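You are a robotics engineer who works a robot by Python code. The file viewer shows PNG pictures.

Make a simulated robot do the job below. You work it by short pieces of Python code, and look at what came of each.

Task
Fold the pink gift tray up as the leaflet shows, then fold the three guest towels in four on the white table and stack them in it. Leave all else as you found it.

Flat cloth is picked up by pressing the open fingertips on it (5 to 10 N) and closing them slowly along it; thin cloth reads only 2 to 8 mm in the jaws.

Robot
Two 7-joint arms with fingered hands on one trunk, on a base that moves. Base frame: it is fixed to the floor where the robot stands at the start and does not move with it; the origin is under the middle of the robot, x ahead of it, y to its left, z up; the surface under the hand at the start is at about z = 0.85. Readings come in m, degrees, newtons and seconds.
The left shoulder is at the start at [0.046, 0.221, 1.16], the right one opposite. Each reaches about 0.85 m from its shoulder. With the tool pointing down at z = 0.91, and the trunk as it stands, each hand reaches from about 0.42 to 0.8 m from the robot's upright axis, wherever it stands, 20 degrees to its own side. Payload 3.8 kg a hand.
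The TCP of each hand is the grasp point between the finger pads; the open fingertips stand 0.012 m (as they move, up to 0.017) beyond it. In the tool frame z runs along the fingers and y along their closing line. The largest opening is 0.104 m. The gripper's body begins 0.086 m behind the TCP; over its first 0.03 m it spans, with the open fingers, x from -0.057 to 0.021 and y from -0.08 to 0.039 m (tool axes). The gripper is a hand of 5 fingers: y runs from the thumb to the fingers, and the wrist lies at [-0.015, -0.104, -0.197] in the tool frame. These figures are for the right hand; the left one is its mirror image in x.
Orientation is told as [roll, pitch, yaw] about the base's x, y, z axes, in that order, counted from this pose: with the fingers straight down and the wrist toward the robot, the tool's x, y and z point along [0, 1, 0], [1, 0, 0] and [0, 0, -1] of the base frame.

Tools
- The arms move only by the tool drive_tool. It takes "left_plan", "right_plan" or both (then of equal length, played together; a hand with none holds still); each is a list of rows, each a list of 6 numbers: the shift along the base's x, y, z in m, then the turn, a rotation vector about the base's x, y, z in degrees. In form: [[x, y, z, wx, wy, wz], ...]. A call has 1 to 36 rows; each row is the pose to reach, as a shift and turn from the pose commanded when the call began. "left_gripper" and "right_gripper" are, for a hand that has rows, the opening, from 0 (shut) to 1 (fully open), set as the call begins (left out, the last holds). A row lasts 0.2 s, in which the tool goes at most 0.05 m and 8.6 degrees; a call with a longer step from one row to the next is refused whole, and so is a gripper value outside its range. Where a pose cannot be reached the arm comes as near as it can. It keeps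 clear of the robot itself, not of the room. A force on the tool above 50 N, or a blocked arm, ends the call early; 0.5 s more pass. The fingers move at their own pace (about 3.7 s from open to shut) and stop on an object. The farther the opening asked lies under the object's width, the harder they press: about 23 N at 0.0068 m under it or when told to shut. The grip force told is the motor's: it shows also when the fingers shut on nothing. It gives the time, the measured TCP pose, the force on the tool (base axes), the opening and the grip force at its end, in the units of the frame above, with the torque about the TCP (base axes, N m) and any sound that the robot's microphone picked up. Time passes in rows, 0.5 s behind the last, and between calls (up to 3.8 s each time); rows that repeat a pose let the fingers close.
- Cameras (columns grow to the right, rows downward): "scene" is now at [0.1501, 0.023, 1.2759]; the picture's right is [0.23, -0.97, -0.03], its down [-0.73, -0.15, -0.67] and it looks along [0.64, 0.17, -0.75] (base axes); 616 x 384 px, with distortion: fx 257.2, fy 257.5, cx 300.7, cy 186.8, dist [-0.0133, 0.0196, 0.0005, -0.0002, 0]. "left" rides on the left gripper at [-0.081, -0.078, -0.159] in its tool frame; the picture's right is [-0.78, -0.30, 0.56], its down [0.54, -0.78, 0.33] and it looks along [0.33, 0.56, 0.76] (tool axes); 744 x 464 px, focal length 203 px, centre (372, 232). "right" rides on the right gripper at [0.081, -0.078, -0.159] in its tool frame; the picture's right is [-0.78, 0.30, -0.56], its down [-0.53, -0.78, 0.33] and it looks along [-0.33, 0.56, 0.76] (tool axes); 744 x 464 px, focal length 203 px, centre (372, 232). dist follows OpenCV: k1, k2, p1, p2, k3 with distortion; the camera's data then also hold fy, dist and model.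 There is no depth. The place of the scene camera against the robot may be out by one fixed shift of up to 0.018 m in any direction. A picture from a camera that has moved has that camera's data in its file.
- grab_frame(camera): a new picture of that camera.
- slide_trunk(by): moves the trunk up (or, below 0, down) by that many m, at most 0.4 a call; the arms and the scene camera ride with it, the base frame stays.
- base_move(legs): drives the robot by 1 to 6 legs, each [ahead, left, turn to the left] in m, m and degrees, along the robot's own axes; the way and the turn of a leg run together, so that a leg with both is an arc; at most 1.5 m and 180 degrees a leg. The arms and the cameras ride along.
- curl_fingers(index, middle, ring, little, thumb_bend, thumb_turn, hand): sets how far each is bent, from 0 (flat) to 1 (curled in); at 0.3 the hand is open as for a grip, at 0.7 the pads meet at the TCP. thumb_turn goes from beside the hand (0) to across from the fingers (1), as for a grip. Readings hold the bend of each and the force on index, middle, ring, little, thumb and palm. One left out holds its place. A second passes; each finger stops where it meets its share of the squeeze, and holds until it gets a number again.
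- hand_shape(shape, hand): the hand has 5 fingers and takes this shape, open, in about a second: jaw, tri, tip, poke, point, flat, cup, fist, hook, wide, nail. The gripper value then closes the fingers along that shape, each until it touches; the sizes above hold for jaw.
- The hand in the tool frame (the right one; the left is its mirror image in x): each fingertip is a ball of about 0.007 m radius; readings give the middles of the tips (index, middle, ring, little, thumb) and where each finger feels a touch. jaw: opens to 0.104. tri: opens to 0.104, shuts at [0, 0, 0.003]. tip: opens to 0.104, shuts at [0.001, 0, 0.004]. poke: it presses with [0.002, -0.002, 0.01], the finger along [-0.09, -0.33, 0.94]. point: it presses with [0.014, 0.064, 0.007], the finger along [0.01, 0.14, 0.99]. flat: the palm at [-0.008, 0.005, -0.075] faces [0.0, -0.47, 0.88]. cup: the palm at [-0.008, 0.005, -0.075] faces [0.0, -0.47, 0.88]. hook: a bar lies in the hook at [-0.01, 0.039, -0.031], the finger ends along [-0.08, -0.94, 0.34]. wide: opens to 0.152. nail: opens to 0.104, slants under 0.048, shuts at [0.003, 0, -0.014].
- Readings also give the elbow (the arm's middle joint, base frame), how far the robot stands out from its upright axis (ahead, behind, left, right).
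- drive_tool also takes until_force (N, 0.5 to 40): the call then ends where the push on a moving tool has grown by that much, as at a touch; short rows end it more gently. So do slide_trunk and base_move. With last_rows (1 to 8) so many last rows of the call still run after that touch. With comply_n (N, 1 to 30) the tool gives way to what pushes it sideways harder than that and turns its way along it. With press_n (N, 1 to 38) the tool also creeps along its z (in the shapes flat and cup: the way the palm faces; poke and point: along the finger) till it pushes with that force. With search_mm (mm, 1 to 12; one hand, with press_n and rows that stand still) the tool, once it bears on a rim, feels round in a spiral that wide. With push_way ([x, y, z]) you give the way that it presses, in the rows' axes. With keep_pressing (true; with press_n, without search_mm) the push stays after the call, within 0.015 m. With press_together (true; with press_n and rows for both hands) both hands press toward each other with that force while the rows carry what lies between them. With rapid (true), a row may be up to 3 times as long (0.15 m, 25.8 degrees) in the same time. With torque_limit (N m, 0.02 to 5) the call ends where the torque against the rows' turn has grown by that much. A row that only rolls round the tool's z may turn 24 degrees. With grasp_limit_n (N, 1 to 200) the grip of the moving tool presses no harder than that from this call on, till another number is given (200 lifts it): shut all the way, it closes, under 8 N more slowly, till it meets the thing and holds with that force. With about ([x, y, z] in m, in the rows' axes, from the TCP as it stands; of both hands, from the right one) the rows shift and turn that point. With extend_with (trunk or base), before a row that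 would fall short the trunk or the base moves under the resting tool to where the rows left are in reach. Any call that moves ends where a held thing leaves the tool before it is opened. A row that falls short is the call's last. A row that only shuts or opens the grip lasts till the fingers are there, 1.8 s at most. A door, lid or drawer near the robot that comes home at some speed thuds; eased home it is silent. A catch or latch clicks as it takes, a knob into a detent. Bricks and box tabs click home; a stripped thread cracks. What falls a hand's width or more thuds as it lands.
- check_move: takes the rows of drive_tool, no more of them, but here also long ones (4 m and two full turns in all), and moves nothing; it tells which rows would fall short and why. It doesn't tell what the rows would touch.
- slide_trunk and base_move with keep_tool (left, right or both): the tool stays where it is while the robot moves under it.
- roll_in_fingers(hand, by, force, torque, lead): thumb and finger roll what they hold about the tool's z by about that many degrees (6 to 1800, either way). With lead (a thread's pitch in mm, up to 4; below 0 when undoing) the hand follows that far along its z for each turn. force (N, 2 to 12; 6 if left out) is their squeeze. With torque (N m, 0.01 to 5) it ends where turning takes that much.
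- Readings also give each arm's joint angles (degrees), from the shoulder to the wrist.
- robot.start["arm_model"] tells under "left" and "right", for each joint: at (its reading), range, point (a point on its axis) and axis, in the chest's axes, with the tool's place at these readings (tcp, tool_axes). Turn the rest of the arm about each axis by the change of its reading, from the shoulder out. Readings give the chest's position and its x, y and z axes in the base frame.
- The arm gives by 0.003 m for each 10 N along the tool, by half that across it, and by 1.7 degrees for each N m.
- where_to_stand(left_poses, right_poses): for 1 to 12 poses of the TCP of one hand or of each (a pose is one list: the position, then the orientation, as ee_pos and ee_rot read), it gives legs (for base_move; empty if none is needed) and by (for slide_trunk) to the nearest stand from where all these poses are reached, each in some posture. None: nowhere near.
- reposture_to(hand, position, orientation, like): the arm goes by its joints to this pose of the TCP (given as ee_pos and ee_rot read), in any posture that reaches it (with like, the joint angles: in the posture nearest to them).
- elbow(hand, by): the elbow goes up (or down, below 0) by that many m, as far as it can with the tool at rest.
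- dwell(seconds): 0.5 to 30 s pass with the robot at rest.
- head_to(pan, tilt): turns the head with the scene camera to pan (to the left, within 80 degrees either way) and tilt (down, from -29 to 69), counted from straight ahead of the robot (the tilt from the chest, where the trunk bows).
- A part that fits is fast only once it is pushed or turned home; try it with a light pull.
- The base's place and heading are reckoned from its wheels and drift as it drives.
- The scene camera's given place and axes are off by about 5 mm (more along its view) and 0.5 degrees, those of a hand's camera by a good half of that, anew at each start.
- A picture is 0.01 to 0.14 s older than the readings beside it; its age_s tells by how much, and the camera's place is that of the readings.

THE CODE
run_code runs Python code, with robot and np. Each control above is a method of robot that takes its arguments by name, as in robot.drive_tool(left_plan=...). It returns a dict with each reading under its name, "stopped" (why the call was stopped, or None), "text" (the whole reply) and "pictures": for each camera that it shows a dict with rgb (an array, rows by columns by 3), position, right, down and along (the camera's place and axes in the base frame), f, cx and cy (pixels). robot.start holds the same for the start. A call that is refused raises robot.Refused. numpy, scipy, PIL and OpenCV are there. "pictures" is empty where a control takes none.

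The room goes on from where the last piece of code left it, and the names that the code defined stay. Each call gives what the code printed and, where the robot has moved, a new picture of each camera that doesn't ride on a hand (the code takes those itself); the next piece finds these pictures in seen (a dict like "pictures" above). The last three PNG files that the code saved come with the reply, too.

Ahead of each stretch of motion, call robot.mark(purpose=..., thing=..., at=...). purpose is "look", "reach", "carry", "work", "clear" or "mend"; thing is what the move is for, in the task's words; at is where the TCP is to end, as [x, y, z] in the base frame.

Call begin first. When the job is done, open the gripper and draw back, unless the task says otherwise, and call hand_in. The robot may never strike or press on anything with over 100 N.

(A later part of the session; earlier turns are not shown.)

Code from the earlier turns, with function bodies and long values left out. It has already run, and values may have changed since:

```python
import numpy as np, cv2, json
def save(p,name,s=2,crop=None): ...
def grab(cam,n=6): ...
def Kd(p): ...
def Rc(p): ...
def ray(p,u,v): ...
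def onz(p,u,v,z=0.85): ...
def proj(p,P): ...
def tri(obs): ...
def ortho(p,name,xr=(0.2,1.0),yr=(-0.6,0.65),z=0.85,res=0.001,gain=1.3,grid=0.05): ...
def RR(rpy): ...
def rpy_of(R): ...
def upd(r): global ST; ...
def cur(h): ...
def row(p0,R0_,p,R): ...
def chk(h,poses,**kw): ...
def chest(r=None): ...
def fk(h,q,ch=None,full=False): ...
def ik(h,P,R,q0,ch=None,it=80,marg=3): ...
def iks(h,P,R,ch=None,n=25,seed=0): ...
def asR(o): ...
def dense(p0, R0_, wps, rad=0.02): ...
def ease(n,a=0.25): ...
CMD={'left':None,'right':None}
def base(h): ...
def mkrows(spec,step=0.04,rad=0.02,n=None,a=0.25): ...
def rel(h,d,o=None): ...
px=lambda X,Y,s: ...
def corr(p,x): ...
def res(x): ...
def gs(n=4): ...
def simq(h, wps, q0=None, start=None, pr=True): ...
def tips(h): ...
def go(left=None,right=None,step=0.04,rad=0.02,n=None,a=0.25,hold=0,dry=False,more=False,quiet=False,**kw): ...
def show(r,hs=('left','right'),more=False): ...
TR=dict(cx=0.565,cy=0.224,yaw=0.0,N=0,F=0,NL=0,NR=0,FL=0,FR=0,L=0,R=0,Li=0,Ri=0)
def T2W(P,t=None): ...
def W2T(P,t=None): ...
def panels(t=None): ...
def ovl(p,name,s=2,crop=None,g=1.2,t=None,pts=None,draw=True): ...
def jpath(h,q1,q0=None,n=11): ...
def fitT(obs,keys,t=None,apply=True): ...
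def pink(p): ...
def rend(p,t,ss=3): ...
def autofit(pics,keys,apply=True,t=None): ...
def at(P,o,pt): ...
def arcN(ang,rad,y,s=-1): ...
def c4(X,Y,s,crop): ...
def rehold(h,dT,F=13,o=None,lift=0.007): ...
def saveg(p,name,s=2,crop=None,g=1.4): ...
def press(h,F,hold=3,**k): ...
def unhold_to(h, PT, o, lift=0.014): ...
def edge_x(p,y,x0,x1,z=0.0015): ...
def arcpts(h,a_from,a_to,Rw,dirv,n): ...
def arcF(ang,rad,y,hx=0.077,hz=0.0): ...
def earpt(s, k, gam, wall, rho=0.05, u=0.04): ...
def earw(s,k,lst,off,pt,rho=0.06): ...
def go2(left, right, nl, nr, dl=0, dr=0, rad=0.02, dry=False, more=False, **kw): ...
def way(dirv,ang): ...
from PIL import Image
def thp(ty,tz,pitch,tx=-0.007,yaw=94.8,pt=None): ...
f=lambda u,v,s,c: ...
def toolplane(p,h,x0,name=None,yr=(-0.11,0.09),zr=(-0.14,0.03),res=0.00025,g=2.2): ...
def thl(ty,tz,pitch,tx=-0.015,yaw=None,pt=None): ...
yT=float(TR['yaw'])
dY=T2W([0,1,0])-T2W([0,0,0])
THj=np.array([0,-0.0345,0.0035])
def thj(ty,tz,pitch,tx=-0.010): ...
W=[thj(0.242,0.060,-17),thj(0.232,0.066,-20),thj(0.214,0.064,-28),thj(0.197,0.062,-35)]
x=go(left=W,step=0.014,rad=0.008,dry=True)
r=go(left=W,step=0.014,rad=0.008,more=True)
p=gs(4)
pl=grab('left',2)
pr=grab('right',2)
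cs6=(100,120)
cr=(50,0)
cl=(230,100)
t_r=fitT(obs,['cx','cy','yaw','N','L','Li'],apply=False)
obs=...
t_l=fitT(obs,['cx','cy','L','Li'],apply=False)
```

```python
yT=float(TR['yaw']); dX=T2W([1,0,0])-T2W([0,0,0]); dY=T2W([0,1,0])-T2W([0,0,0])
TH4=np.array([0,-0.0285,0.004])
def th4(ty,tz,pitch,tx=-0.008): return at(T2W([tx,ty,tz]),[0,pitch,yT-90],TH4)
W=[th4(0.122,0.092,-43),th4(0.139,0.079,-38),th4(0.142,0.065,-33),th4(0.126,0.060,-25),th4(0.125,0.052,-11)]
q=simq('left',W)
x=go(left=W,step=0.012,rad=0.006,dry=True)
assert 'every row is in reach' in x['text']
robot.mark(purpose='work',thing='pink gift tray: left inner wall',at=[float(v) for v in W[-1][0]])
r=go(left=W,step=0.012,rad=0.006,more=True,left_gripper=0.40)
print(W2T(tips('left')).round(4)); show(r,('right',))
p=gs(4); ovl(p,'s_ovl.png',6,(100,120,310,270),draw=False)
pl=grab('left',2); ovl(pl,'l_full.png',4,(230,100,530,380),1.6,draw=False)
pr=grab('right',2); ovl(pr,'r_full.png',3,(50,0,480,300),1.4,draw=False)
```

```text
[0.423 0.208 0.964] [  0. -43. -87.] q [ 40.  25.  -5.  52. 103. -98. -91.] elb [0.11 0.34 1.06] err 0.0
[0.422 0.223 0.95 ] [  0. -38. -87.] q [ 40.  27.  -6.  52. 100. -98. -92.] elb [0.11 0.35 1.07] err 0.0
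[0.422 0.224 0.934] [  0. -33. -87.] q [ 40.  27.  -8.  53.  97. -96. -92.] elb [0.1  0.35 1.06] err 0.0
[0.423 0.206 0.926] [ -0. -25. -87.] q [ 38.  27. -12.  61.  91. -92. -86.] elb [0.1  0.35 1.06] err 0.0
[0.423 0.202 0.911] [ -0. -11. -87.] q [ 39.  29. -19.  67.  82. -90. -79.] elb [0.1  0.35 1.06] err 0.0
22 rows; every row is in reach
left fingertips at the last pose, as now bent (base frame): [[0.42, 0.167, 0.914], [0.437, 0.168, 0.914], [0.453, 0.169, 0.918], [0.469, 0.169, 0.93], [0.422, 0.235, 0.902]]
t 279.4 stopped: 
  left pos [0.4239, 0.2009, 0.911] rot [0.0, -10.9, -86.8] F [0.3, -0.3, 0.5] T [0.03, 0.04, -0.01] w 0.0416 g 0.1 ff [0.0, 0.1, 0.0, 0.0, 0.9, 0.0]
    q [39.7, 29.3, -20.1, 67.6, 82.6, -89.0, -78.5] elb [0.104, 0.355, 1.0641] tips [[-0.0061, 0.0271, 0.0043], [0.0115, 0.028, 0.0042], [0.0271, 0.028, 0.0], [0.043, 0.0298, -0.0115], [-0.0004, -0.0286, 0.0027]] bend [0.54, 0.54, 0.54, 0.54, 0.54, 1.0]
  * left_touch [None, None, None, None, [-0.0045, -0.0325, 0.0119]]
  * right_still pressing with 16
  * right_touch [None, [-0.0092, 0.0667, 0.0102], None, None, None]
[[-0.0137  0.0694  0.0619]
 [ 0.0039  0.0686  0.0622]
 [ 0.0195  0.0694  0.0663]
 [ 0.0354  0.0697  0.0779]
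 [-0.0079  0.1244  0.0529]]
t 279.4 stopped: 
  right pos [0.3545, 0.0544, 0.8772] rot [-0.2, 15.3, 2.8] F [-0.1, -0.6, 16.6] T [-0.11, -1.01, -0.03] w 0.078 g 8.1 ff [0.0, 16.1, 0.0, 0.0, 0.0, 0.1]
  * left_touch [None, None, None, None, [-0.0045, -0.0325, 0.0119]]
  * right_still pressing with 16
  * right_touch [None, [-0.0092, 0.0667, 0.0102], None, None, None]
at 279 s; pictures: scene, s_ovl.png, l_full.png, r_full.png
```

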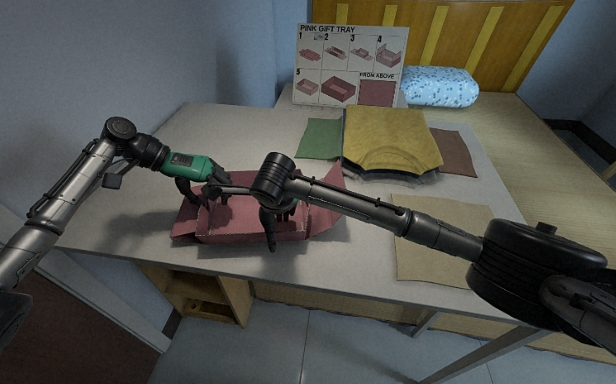

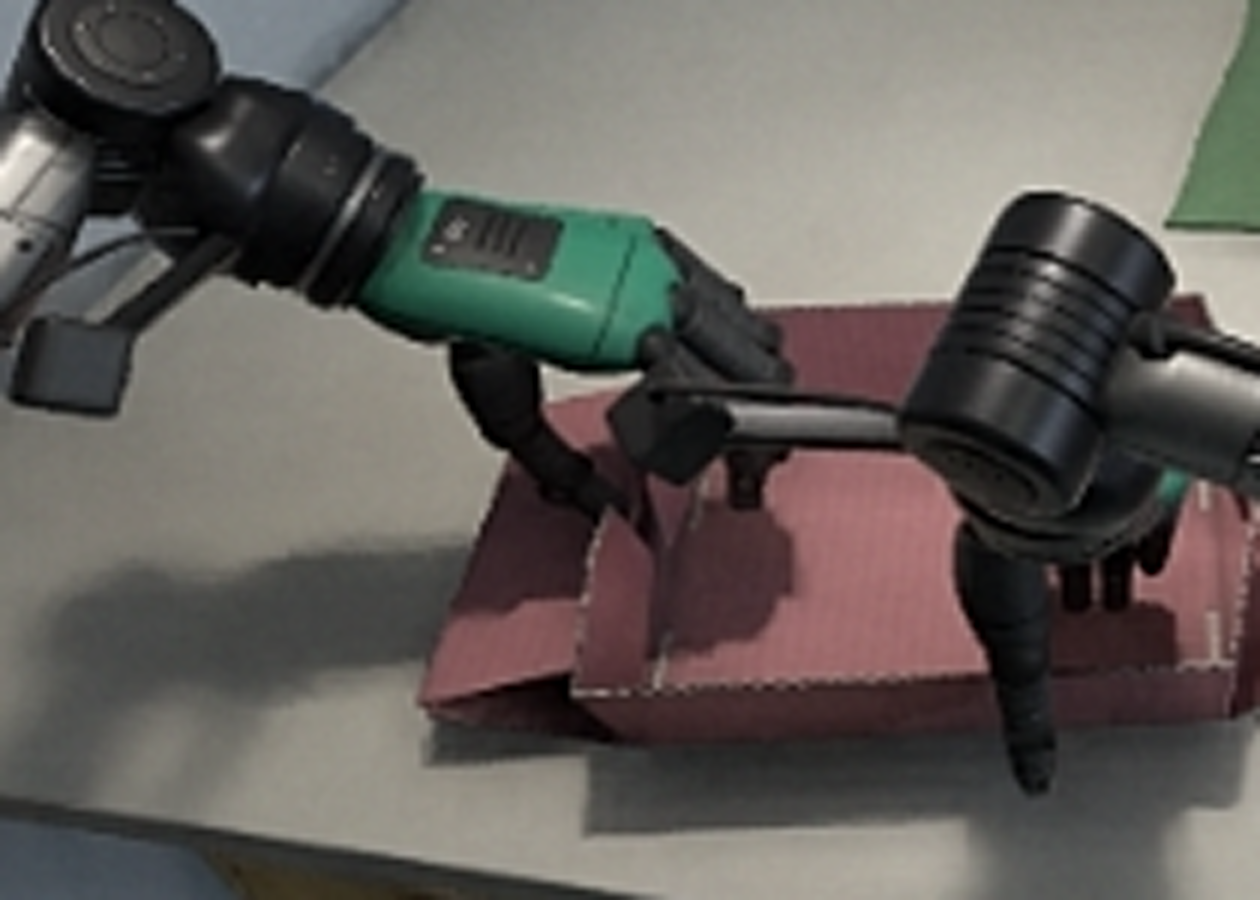

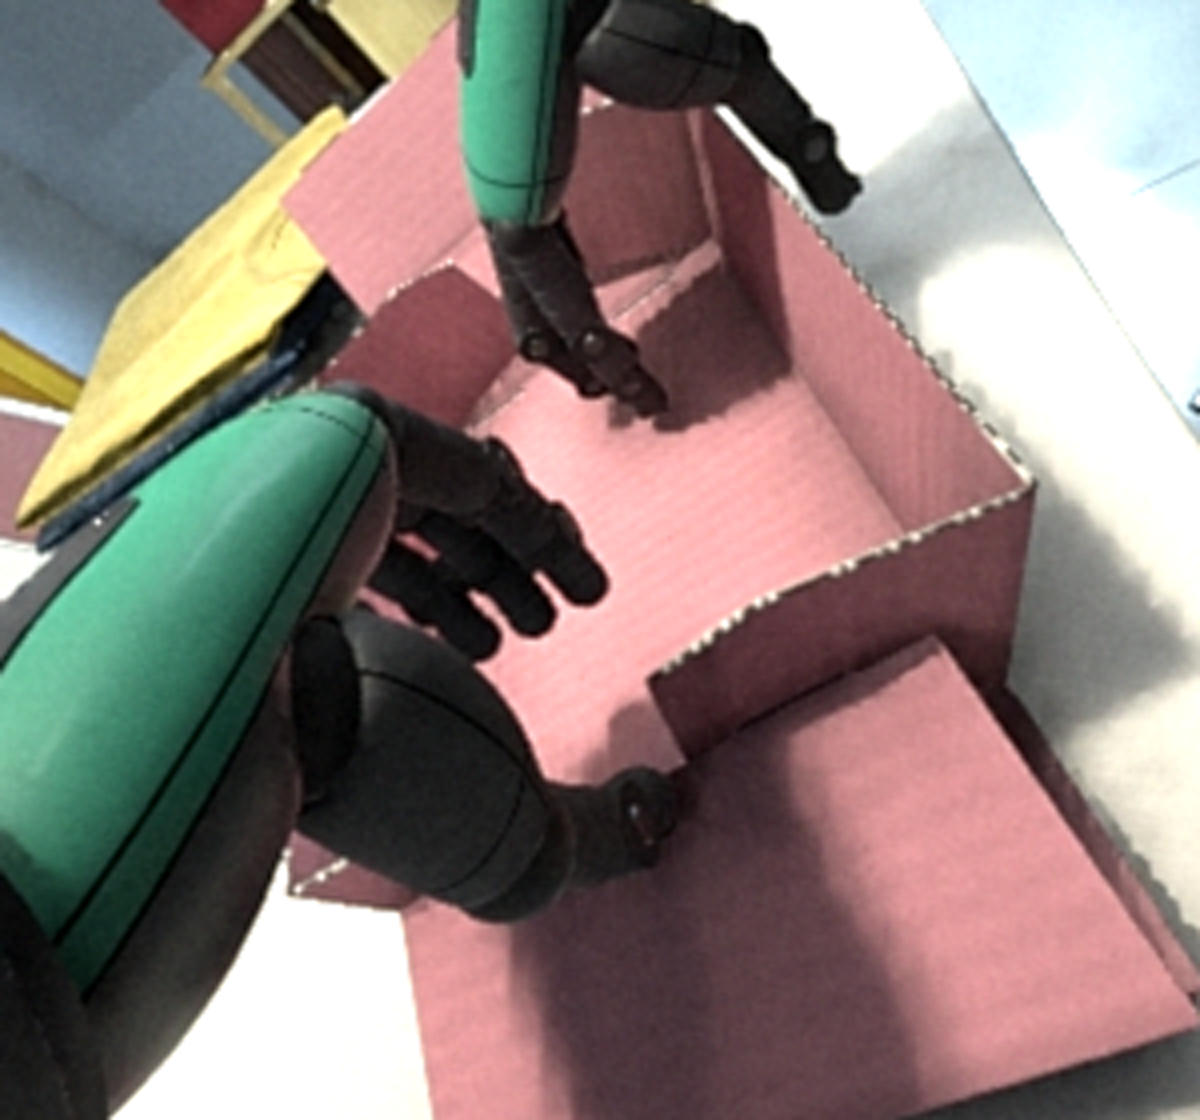

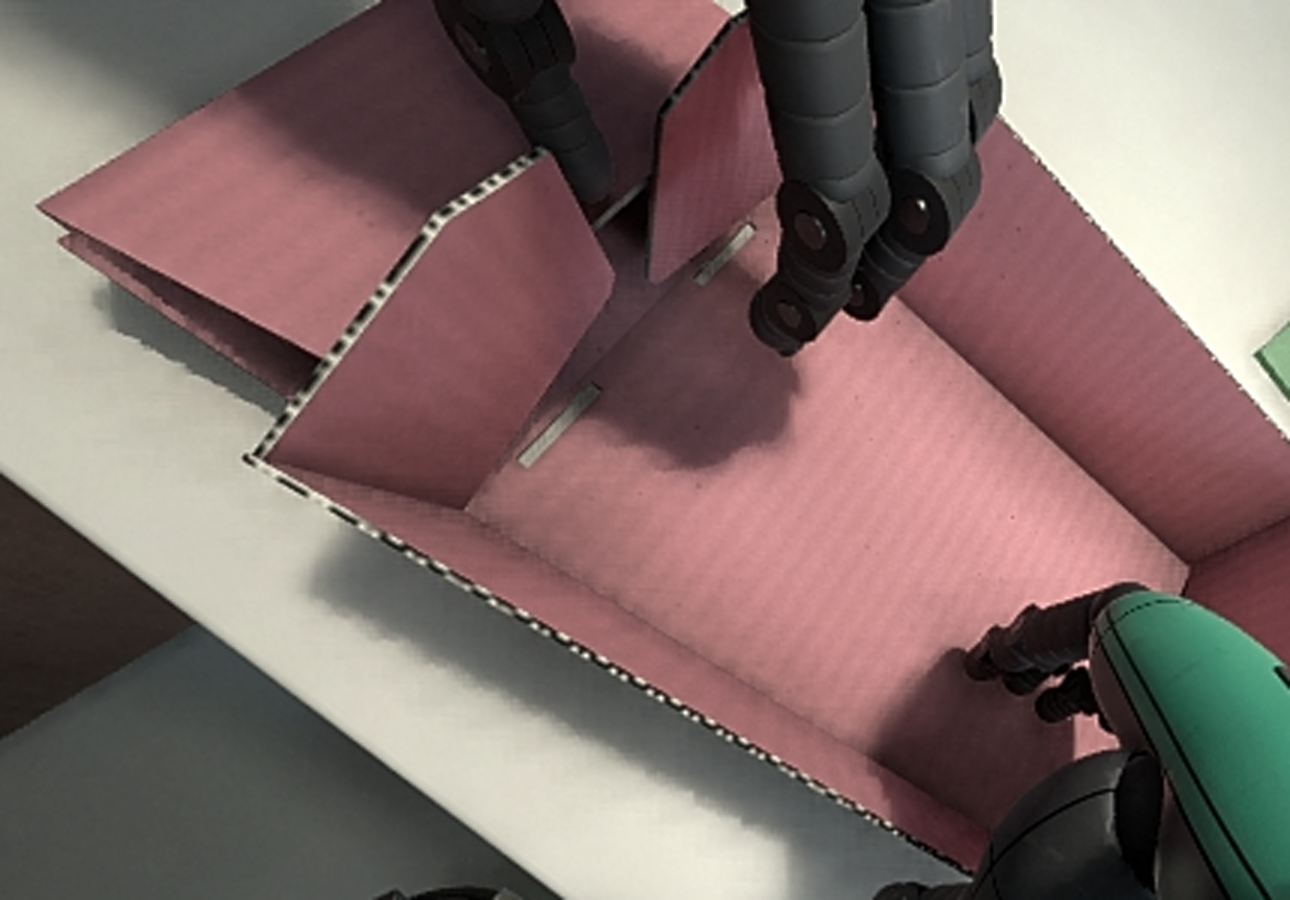

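```python
THo=np.array([0,-0.06,0.002])
def tht(ty,tz,pitch,w,tx=-0.008,dyaw=0): return at(T2W([tx,ty,tz]),[0,pitch,yT-90+dyaw],[0,-(w/2+0.0078),0.003])
W=[tht(0.132,0.086,-18,0.06),tht(0.167,0.097,-27,0.085,dyaw=3),tht(0.198,0.072,-35,0.104,dyaw=6)]
q=simq('left',W)
x=go(left=W,n=12,rad=0.012,dry=True)
assert 'every row is in reach' in x['text']
robot.mark(purpose='mend',thing='pink gift tray: left end wall',at=[float(v) for v in W[-1][0]])
r=go(left=W,n=12,rad=0.012,more=True,left_gripper=1.0)
print(W2T(tips('left')).round(4)); show(r,('right',))
p=gs(4); ovl(p,'s_ovl.png',6,(100,120,310,270),draw=False)
pl=grab('left',2); ovl(pl,'l_full.png',3,(230,100,630,460),1.6,draw=False)
pr=grab('right',2); ovl(pr,'r_full.png',3,(0,0,430,300),1.4,draw=False)
```

```text
[0.423 0.201 0.951] [  0. -18. -87.] q [ 40.  30. -16.  69.  88. -92. -78.] elb [0.1  0.36 1.07] err 0.0
[0.424 0.228 0.973] [  0. -27. -84.] q [ 38.  31.  -9.  66.  96. -93. -80.] elb [0.09 0.37 1.07] err 0.0
[0.425 0.255 0.959] [ -0. -35. -81.] q [ 37.  31.  -5.  58. 101. -94. -87.] elb [0.09 0.37 1.06] err 0.0
12 rows; every row is in reach
left fingertips at the last pose, as now bent (base frame): [[0.424, 0.229, 0.971], [0.441, 0.231, 0.971], [0.456, 0.236, 0.975], [0.471, 0.243, 0.986], [0.422, 0.276, 0.939]]
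t 282.2 stopped: 
  left pos [0.4258, 0.2546, 0.9579] rot [-0.2, -35.1, -81.0] F [0.0, -0.4, -0.3] T [0.0, 0.0, -0.01] w 0.103 g 0.1 ff [0.0, 0.0, 0.0, 0.0, 0.0, 0.1]
    q [37.3, 30.7, -4.5, 57.0, 100.0, -94.8, -87.5] elb [0.0931, 0.3679, 1.0639] tips [[-0.0056, 0.057, 0.0029], [0.0105, 0.0588, 0.0038], [0.0271, 0.06, 0.0011], [0.0436, 0.0571, -0.0184], [0.0003, -0.0597, 0.0022]] bend [0.31, 0.3, 0.3, 0.3, 0.3, 0.97]
  * right_still pressing with 16
  * right_touch [None, [-0.0088, 0.0673, 0.0097], None, None, None]
[[-0.0033  0.1018  0.1383]
 [ 0.0129  0.1014  0.1386]
 [ 0.0294  0.1036  0.1414]
 [ 0.0445  0.1187  0.1557]
 [-0.0071  0.1977  0.0718]]
t 282.2 stopped: 
  right pos [0.3546, 0.0545, 0.8772] rot [-0.2, 15.2, 2.8] F [-0.1, -0.6, 16.2] T [-0.11, -1.01, -0.03] w 0.078 g 8.2 ff [0.1, 16.0, 0.0, 0.1, 0.1, 0.1]
  * right_still pressing with 16
  * right_touch [None, [-0.0088, 0.0673, 0.0097], None, None, None]
at 282 s; pictures: scene, s_ovl.png, l_full.png, r_full.png
```

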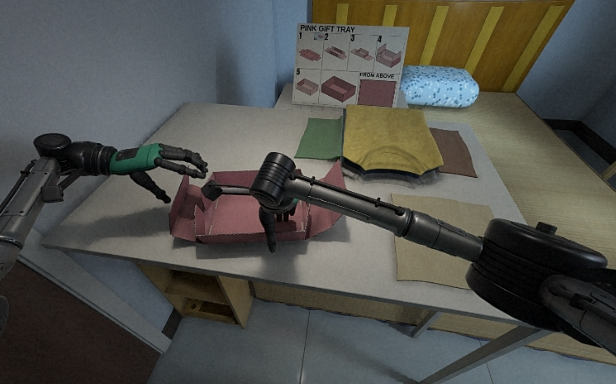

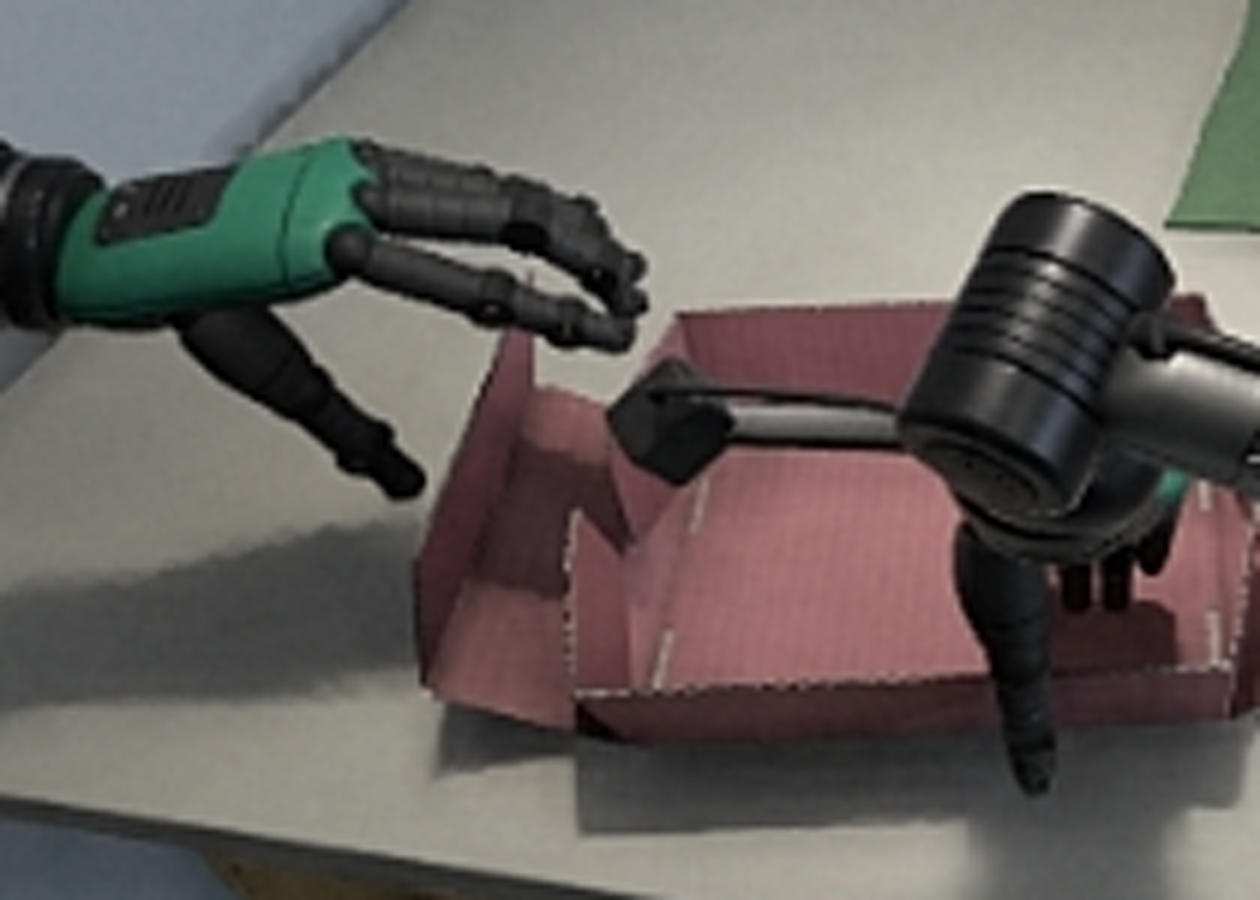

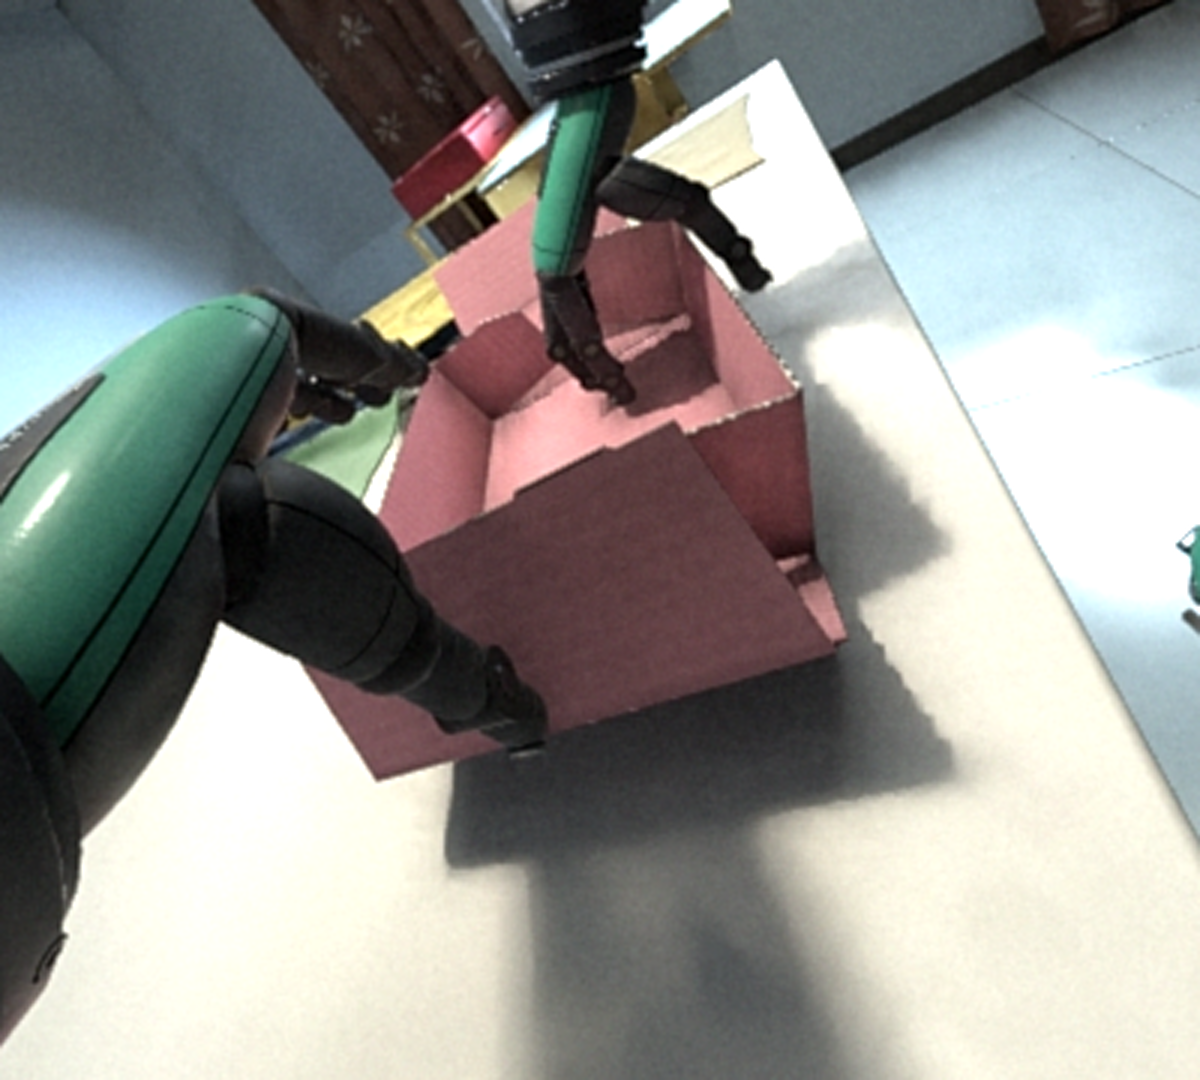

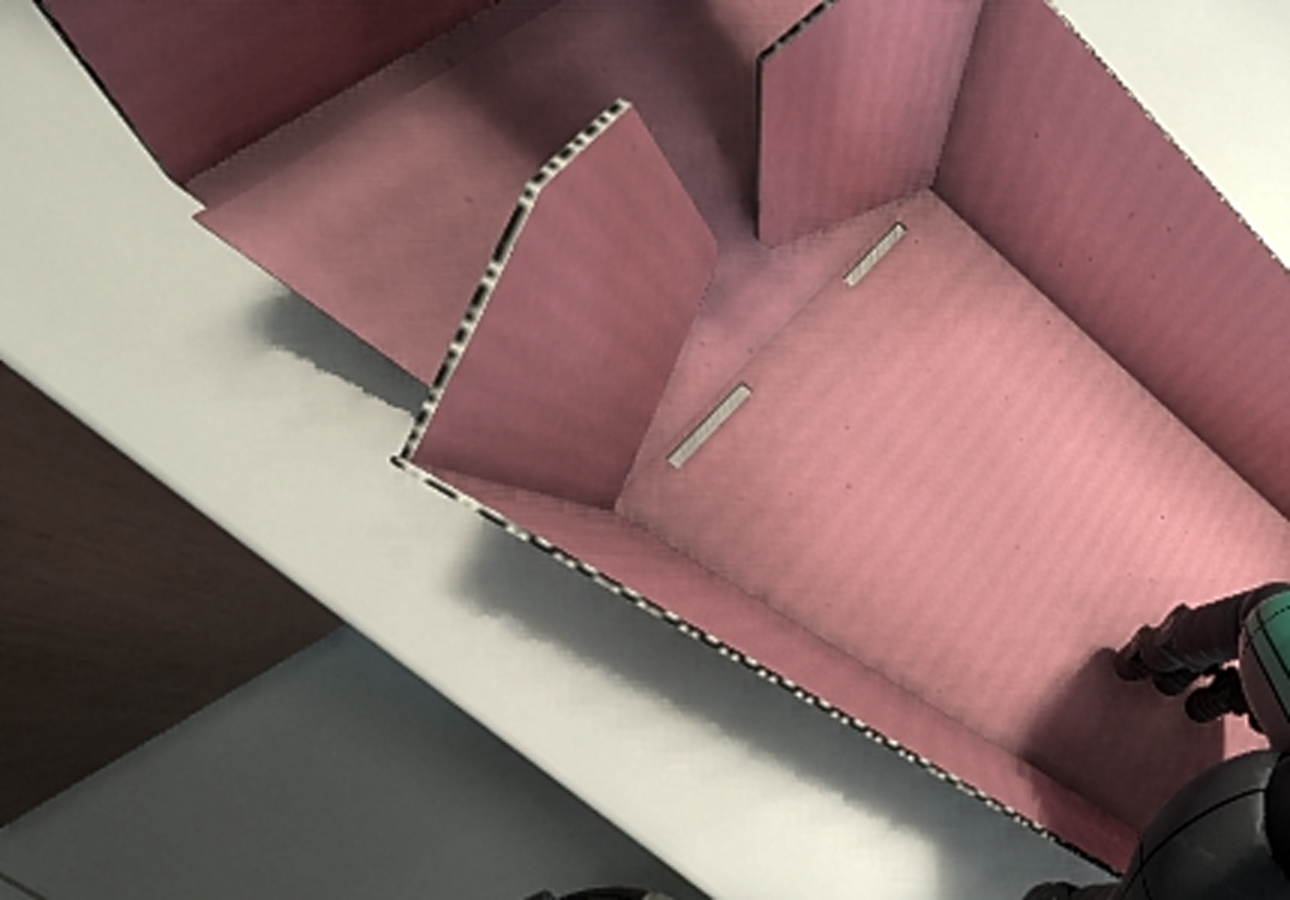

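```python
p=gs(8)
obs=[(p,f(432,695,6,cs6),'L',2),(p,f(415,564,6,cs6),'Li',2),(p,f(531,271,6,cs6),'Li',1),(p,f(553,386,6,cs6),'L',1),(p,f(576,693,6,cs6),'N',1),(p,f(635,746,6,cs6),'base',3),(p,f(1230,716,6,cs6),'base',2),(p,f(1232,663,6,cs6),'N',2),(p,f(1201,296,6,cs6),'F',2),(p,f(678,314,6,cs6),'F',1)]
TR['L']=30;TR['Li']=75
t_s=fitT(obs,['cx','cy','yaw','N','F','L','Li'])
obs=[(pl,f(674,422,3,cl),'Li',2),(pl,f(846,638,3,cl),'L',2),(pl,f(834,654,3,cl),'Li',3),(pl,f(378,779,3,cl),'Li',0),(pl,f(800,390,3,cl),'N',1),(pl,f(815,557,3,cl),'base',3),(pl,f(492,419,3,cl),'base',1),(pl,f(433,368,3,cl),'F',2)]
t_l=fitT(obs,['cx','cy','yaw','L','Li'],apply=False)
for t in (TR,t_l): print(W2T(panels(t)['Li']).round(4)[2:].tolist(),W2T(panels(t)['L']).round(4)[2].tolist())
a=toolplane(p,'left',0.0); b=toolplane(p,'left',0.012)
Image.fromarray(np.hstack([a,b])).save('tp.png')
ovl(pl,'l_full.png',3,(230,100,630,460),1.6,t=t_l)
```

```text
{'cx': np.float64(0.4361), 'cy': np.float64(0.1042), 'yaw': np.float64(3.2919), 'N': np.float64(70.2696), 'F': np.float64(83.8713), 'L': np.float64(28.5115), 'Li': np.float64(77.9418)} res [ 0.7  0.6 -0.3 -0.8  0.6 -0.8 -0.8  1.4 -1.2 -0.1  0.1 -0.3 -0.1  0.
  0.5 -0.1  0.8 -0.3 -0.3  0.1]
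{'cx': np.float64(0.4304), 'cy': np.float64(0.1077), 'yaw': np.float64(2.4064), 'L': np.float64(29.2806), 'Li': np.float64(69.0073)} res [ 1.7 -0.2  0.6  3.2 -1.5 -2.4 -3.   0.2  0.4 -1.9 -0.4 -0.4  0.1  0.9
 -1.5 -2.8]
[[-0.078, 0.1608, 0.1102], [-0.078, 0.1809, 0.0421]] [-0.081, 0.1782, 0.0356]
[[-0.0809, 0.1756, 0.113], [-0.0807, 0.1859, 0.0427]] [-0.0838, 0.1828, 0.0365]
at 282 s; pictures: tp.png, l_full.png
```

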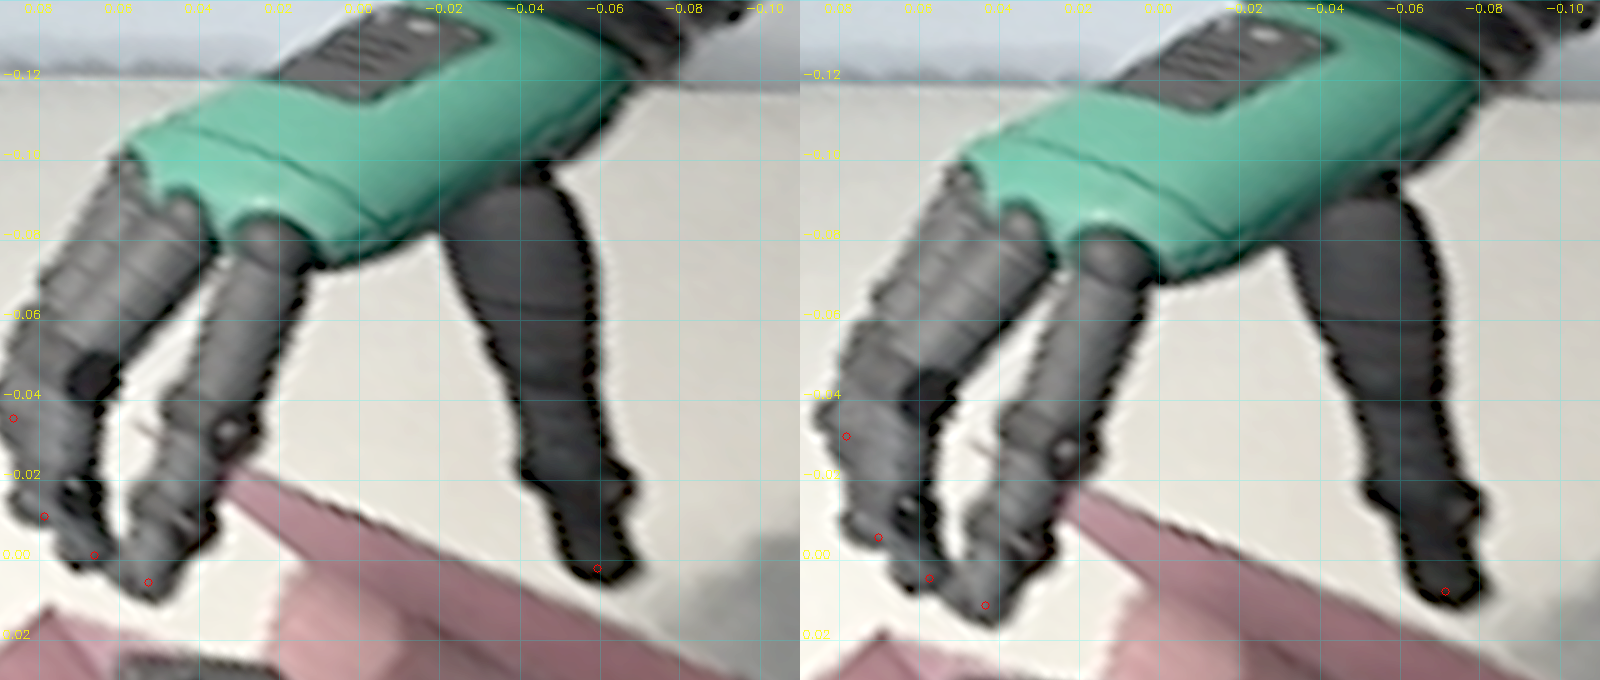

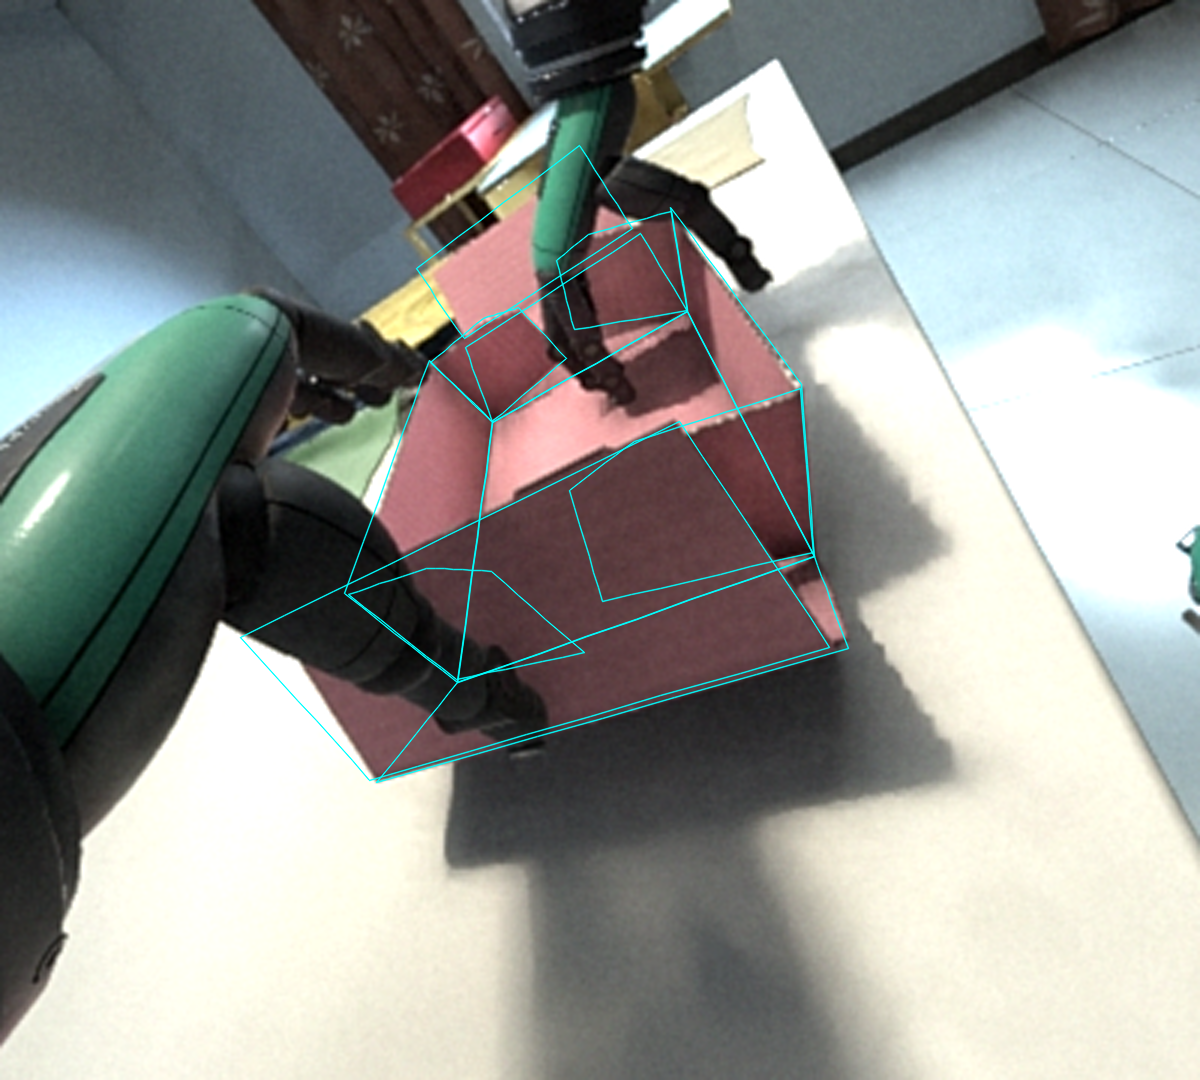

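```python
yT=float(TR['yaw']); dX=T2W([1,0,0])-T2W([0,0,0]); dY=T2W([0,1,0])-T2W([0,0,0])
W=[tht(0.205,0.046,-36,0.104,dyaw=6),tht(0.202,0.025,-36,0.104,dyaw=6),tht(0.186,0.023,-37,0.104,dyaw=5)]
for a,R_,pt,dy in [(31,0.067,-41,4),(44,0.066,-46,2),(57,0.065,-51,1),(69,0.064,-55,0)]:
    W.append(tht(0.1165+R_*np.cos(np.radians(a)),R_*np.sin(np.radians(a)),pt,0.104,dyaw=dy))
q=simq('left',W)
x=go(left=W,step=0.014,rad=0.007,dry=True)
assert 'every row is in reach' in x['text']
robot.mark(purpose='work',thing='pink gift tray: left end wall',at=[float(v) for v in W[-1][0]])
r=go(left=W,step=0.014,rad=0.007,more=True)
print(W2T(tips('left')).round(4)); show(r,('right',))
p=gs(4); ovl(p,'s_ovl.png',5,(100,110,360,280),draw=False)
pl=grab('left',2); ovl(pl,'l_full.png',3,(230,100,630,460),1.6,draw=False)
pr=grab('right',2); ovl(pr,'r_full.png',3,(0,0,430,300),1.4,draw=False)
```

```text
[0.424 0.262 0.934] [  0. -36. -81.] q [ 37.  30.  -4.  52. 100. -95. -93.] elb [0.09 0.37 1.06] err 0.0
[0.424 0.259 0.913] [  0. -36. -81.] q [ 38.  29.  -5.  47.  99. -95. -96.] elb [0.1  0.36 1.06] err 0.0
[0.424 0.244 0.911] [ -0. -37. -82.] q [ 38.  28.  -6.  48.  99. -94. -96.] elb [0.1  0.35 1.06] err 0.0
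[0.424 0.235 0.926] [  0. -41. -83.] q [ 38.  27.  -5.  48. 102. -96. -96.] elb [0.1  0.35 1.06] err 0.0
[0.422 0.228 0.941] [  0. -46. -85.] q [  40.   26.   -4.   44.  104. -100.  -97.] elb [0.11 0.34 1.06] err 0.0
[0.422 0.22  0.953] [ -0. -51. -86.] q [  42.   24.   -3.   41.  107. -102.  -98.] elb [0.12 0.34 1.07] err 0.0
[0.422 0.211 0.96 ] [ -0. -55. -87.] q [  43.   23.   -2.   38.  108. -104.  -99.] elb [0.12 0.33 1.07] err 0.0
15 rows; every row is in reach
left fingertips at the last pose, as now bent (base frame): [[0.418, 0.175, 1.005], [0.435, 0.174, 1.006], [0.451, 0.177, 1.009], [0.466, 0.196, 1.018], [0.421, 0.243, 0.91]]
t 285.6 stopped: 
  left pos [0.4222, 0.2109, 0.9596] rot [0.2, -54.9, -86.9] F [-0.2, 0.6, -0.8] T [-0.04, 0.01, 0.01] w 0.098 g 0.0 ff [0.0, 0.0, 0.0, 0.0, 1.0, 0.0]
    q [42.9, 22.3, -0.9, 38.0, 107.4, -103.8, -99.1] elb [0.1229, 0.331, 1.0681] tips [[-0.0056, 0.057, 0.0029], [0.0105, 0.0588, 0.0038], [0.0271, 0.06, 0.0011], [0.0436, 0.0571, -0.0184], [-0.0003, -0.0602, 0.0005]] bend [0.31, 0.3, 0.3, 0.3, 0.33, 0.97]
  * left_touch [None, None, None, None, [-0.0002, -0.055, 0.0059]]
  * right_still pressing with 16
  * right_touch [None, [-0.0081, 0.0665, 0.01], None, None, None]
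[[-0.0135  0.0722  0.1546]
 [ 0.0026  0.0704  0.1555]
 [ 0.0192  0.0719  0.1581]
 [ 0.0357  0.0895  0.167 ]
 [-0.008   0.1415  0.0601]]
t 285.6 stopped: 
  right pos [0.3545, 0.0545, 0.8772] rot [-0.2, 15.2, 2.8] F [-0.1, -0.6, 16.5] T [-0.14, -1.03, -0.05] w 0.078 g 8.3 ff [0.0, 16.1, 0.1, 0.1, 0.1, 0.0]
  * left_touch [None, None, None, None, [-0.0002, -0.055, 0.0059]]
  * right_still pressing with 16
  * right_touch [None, [-0.0081, 0.0665, 0.01], None, None, None]
at 286 s; pictures: scene, s_ovl.png, l_full.png, r_full.png
```

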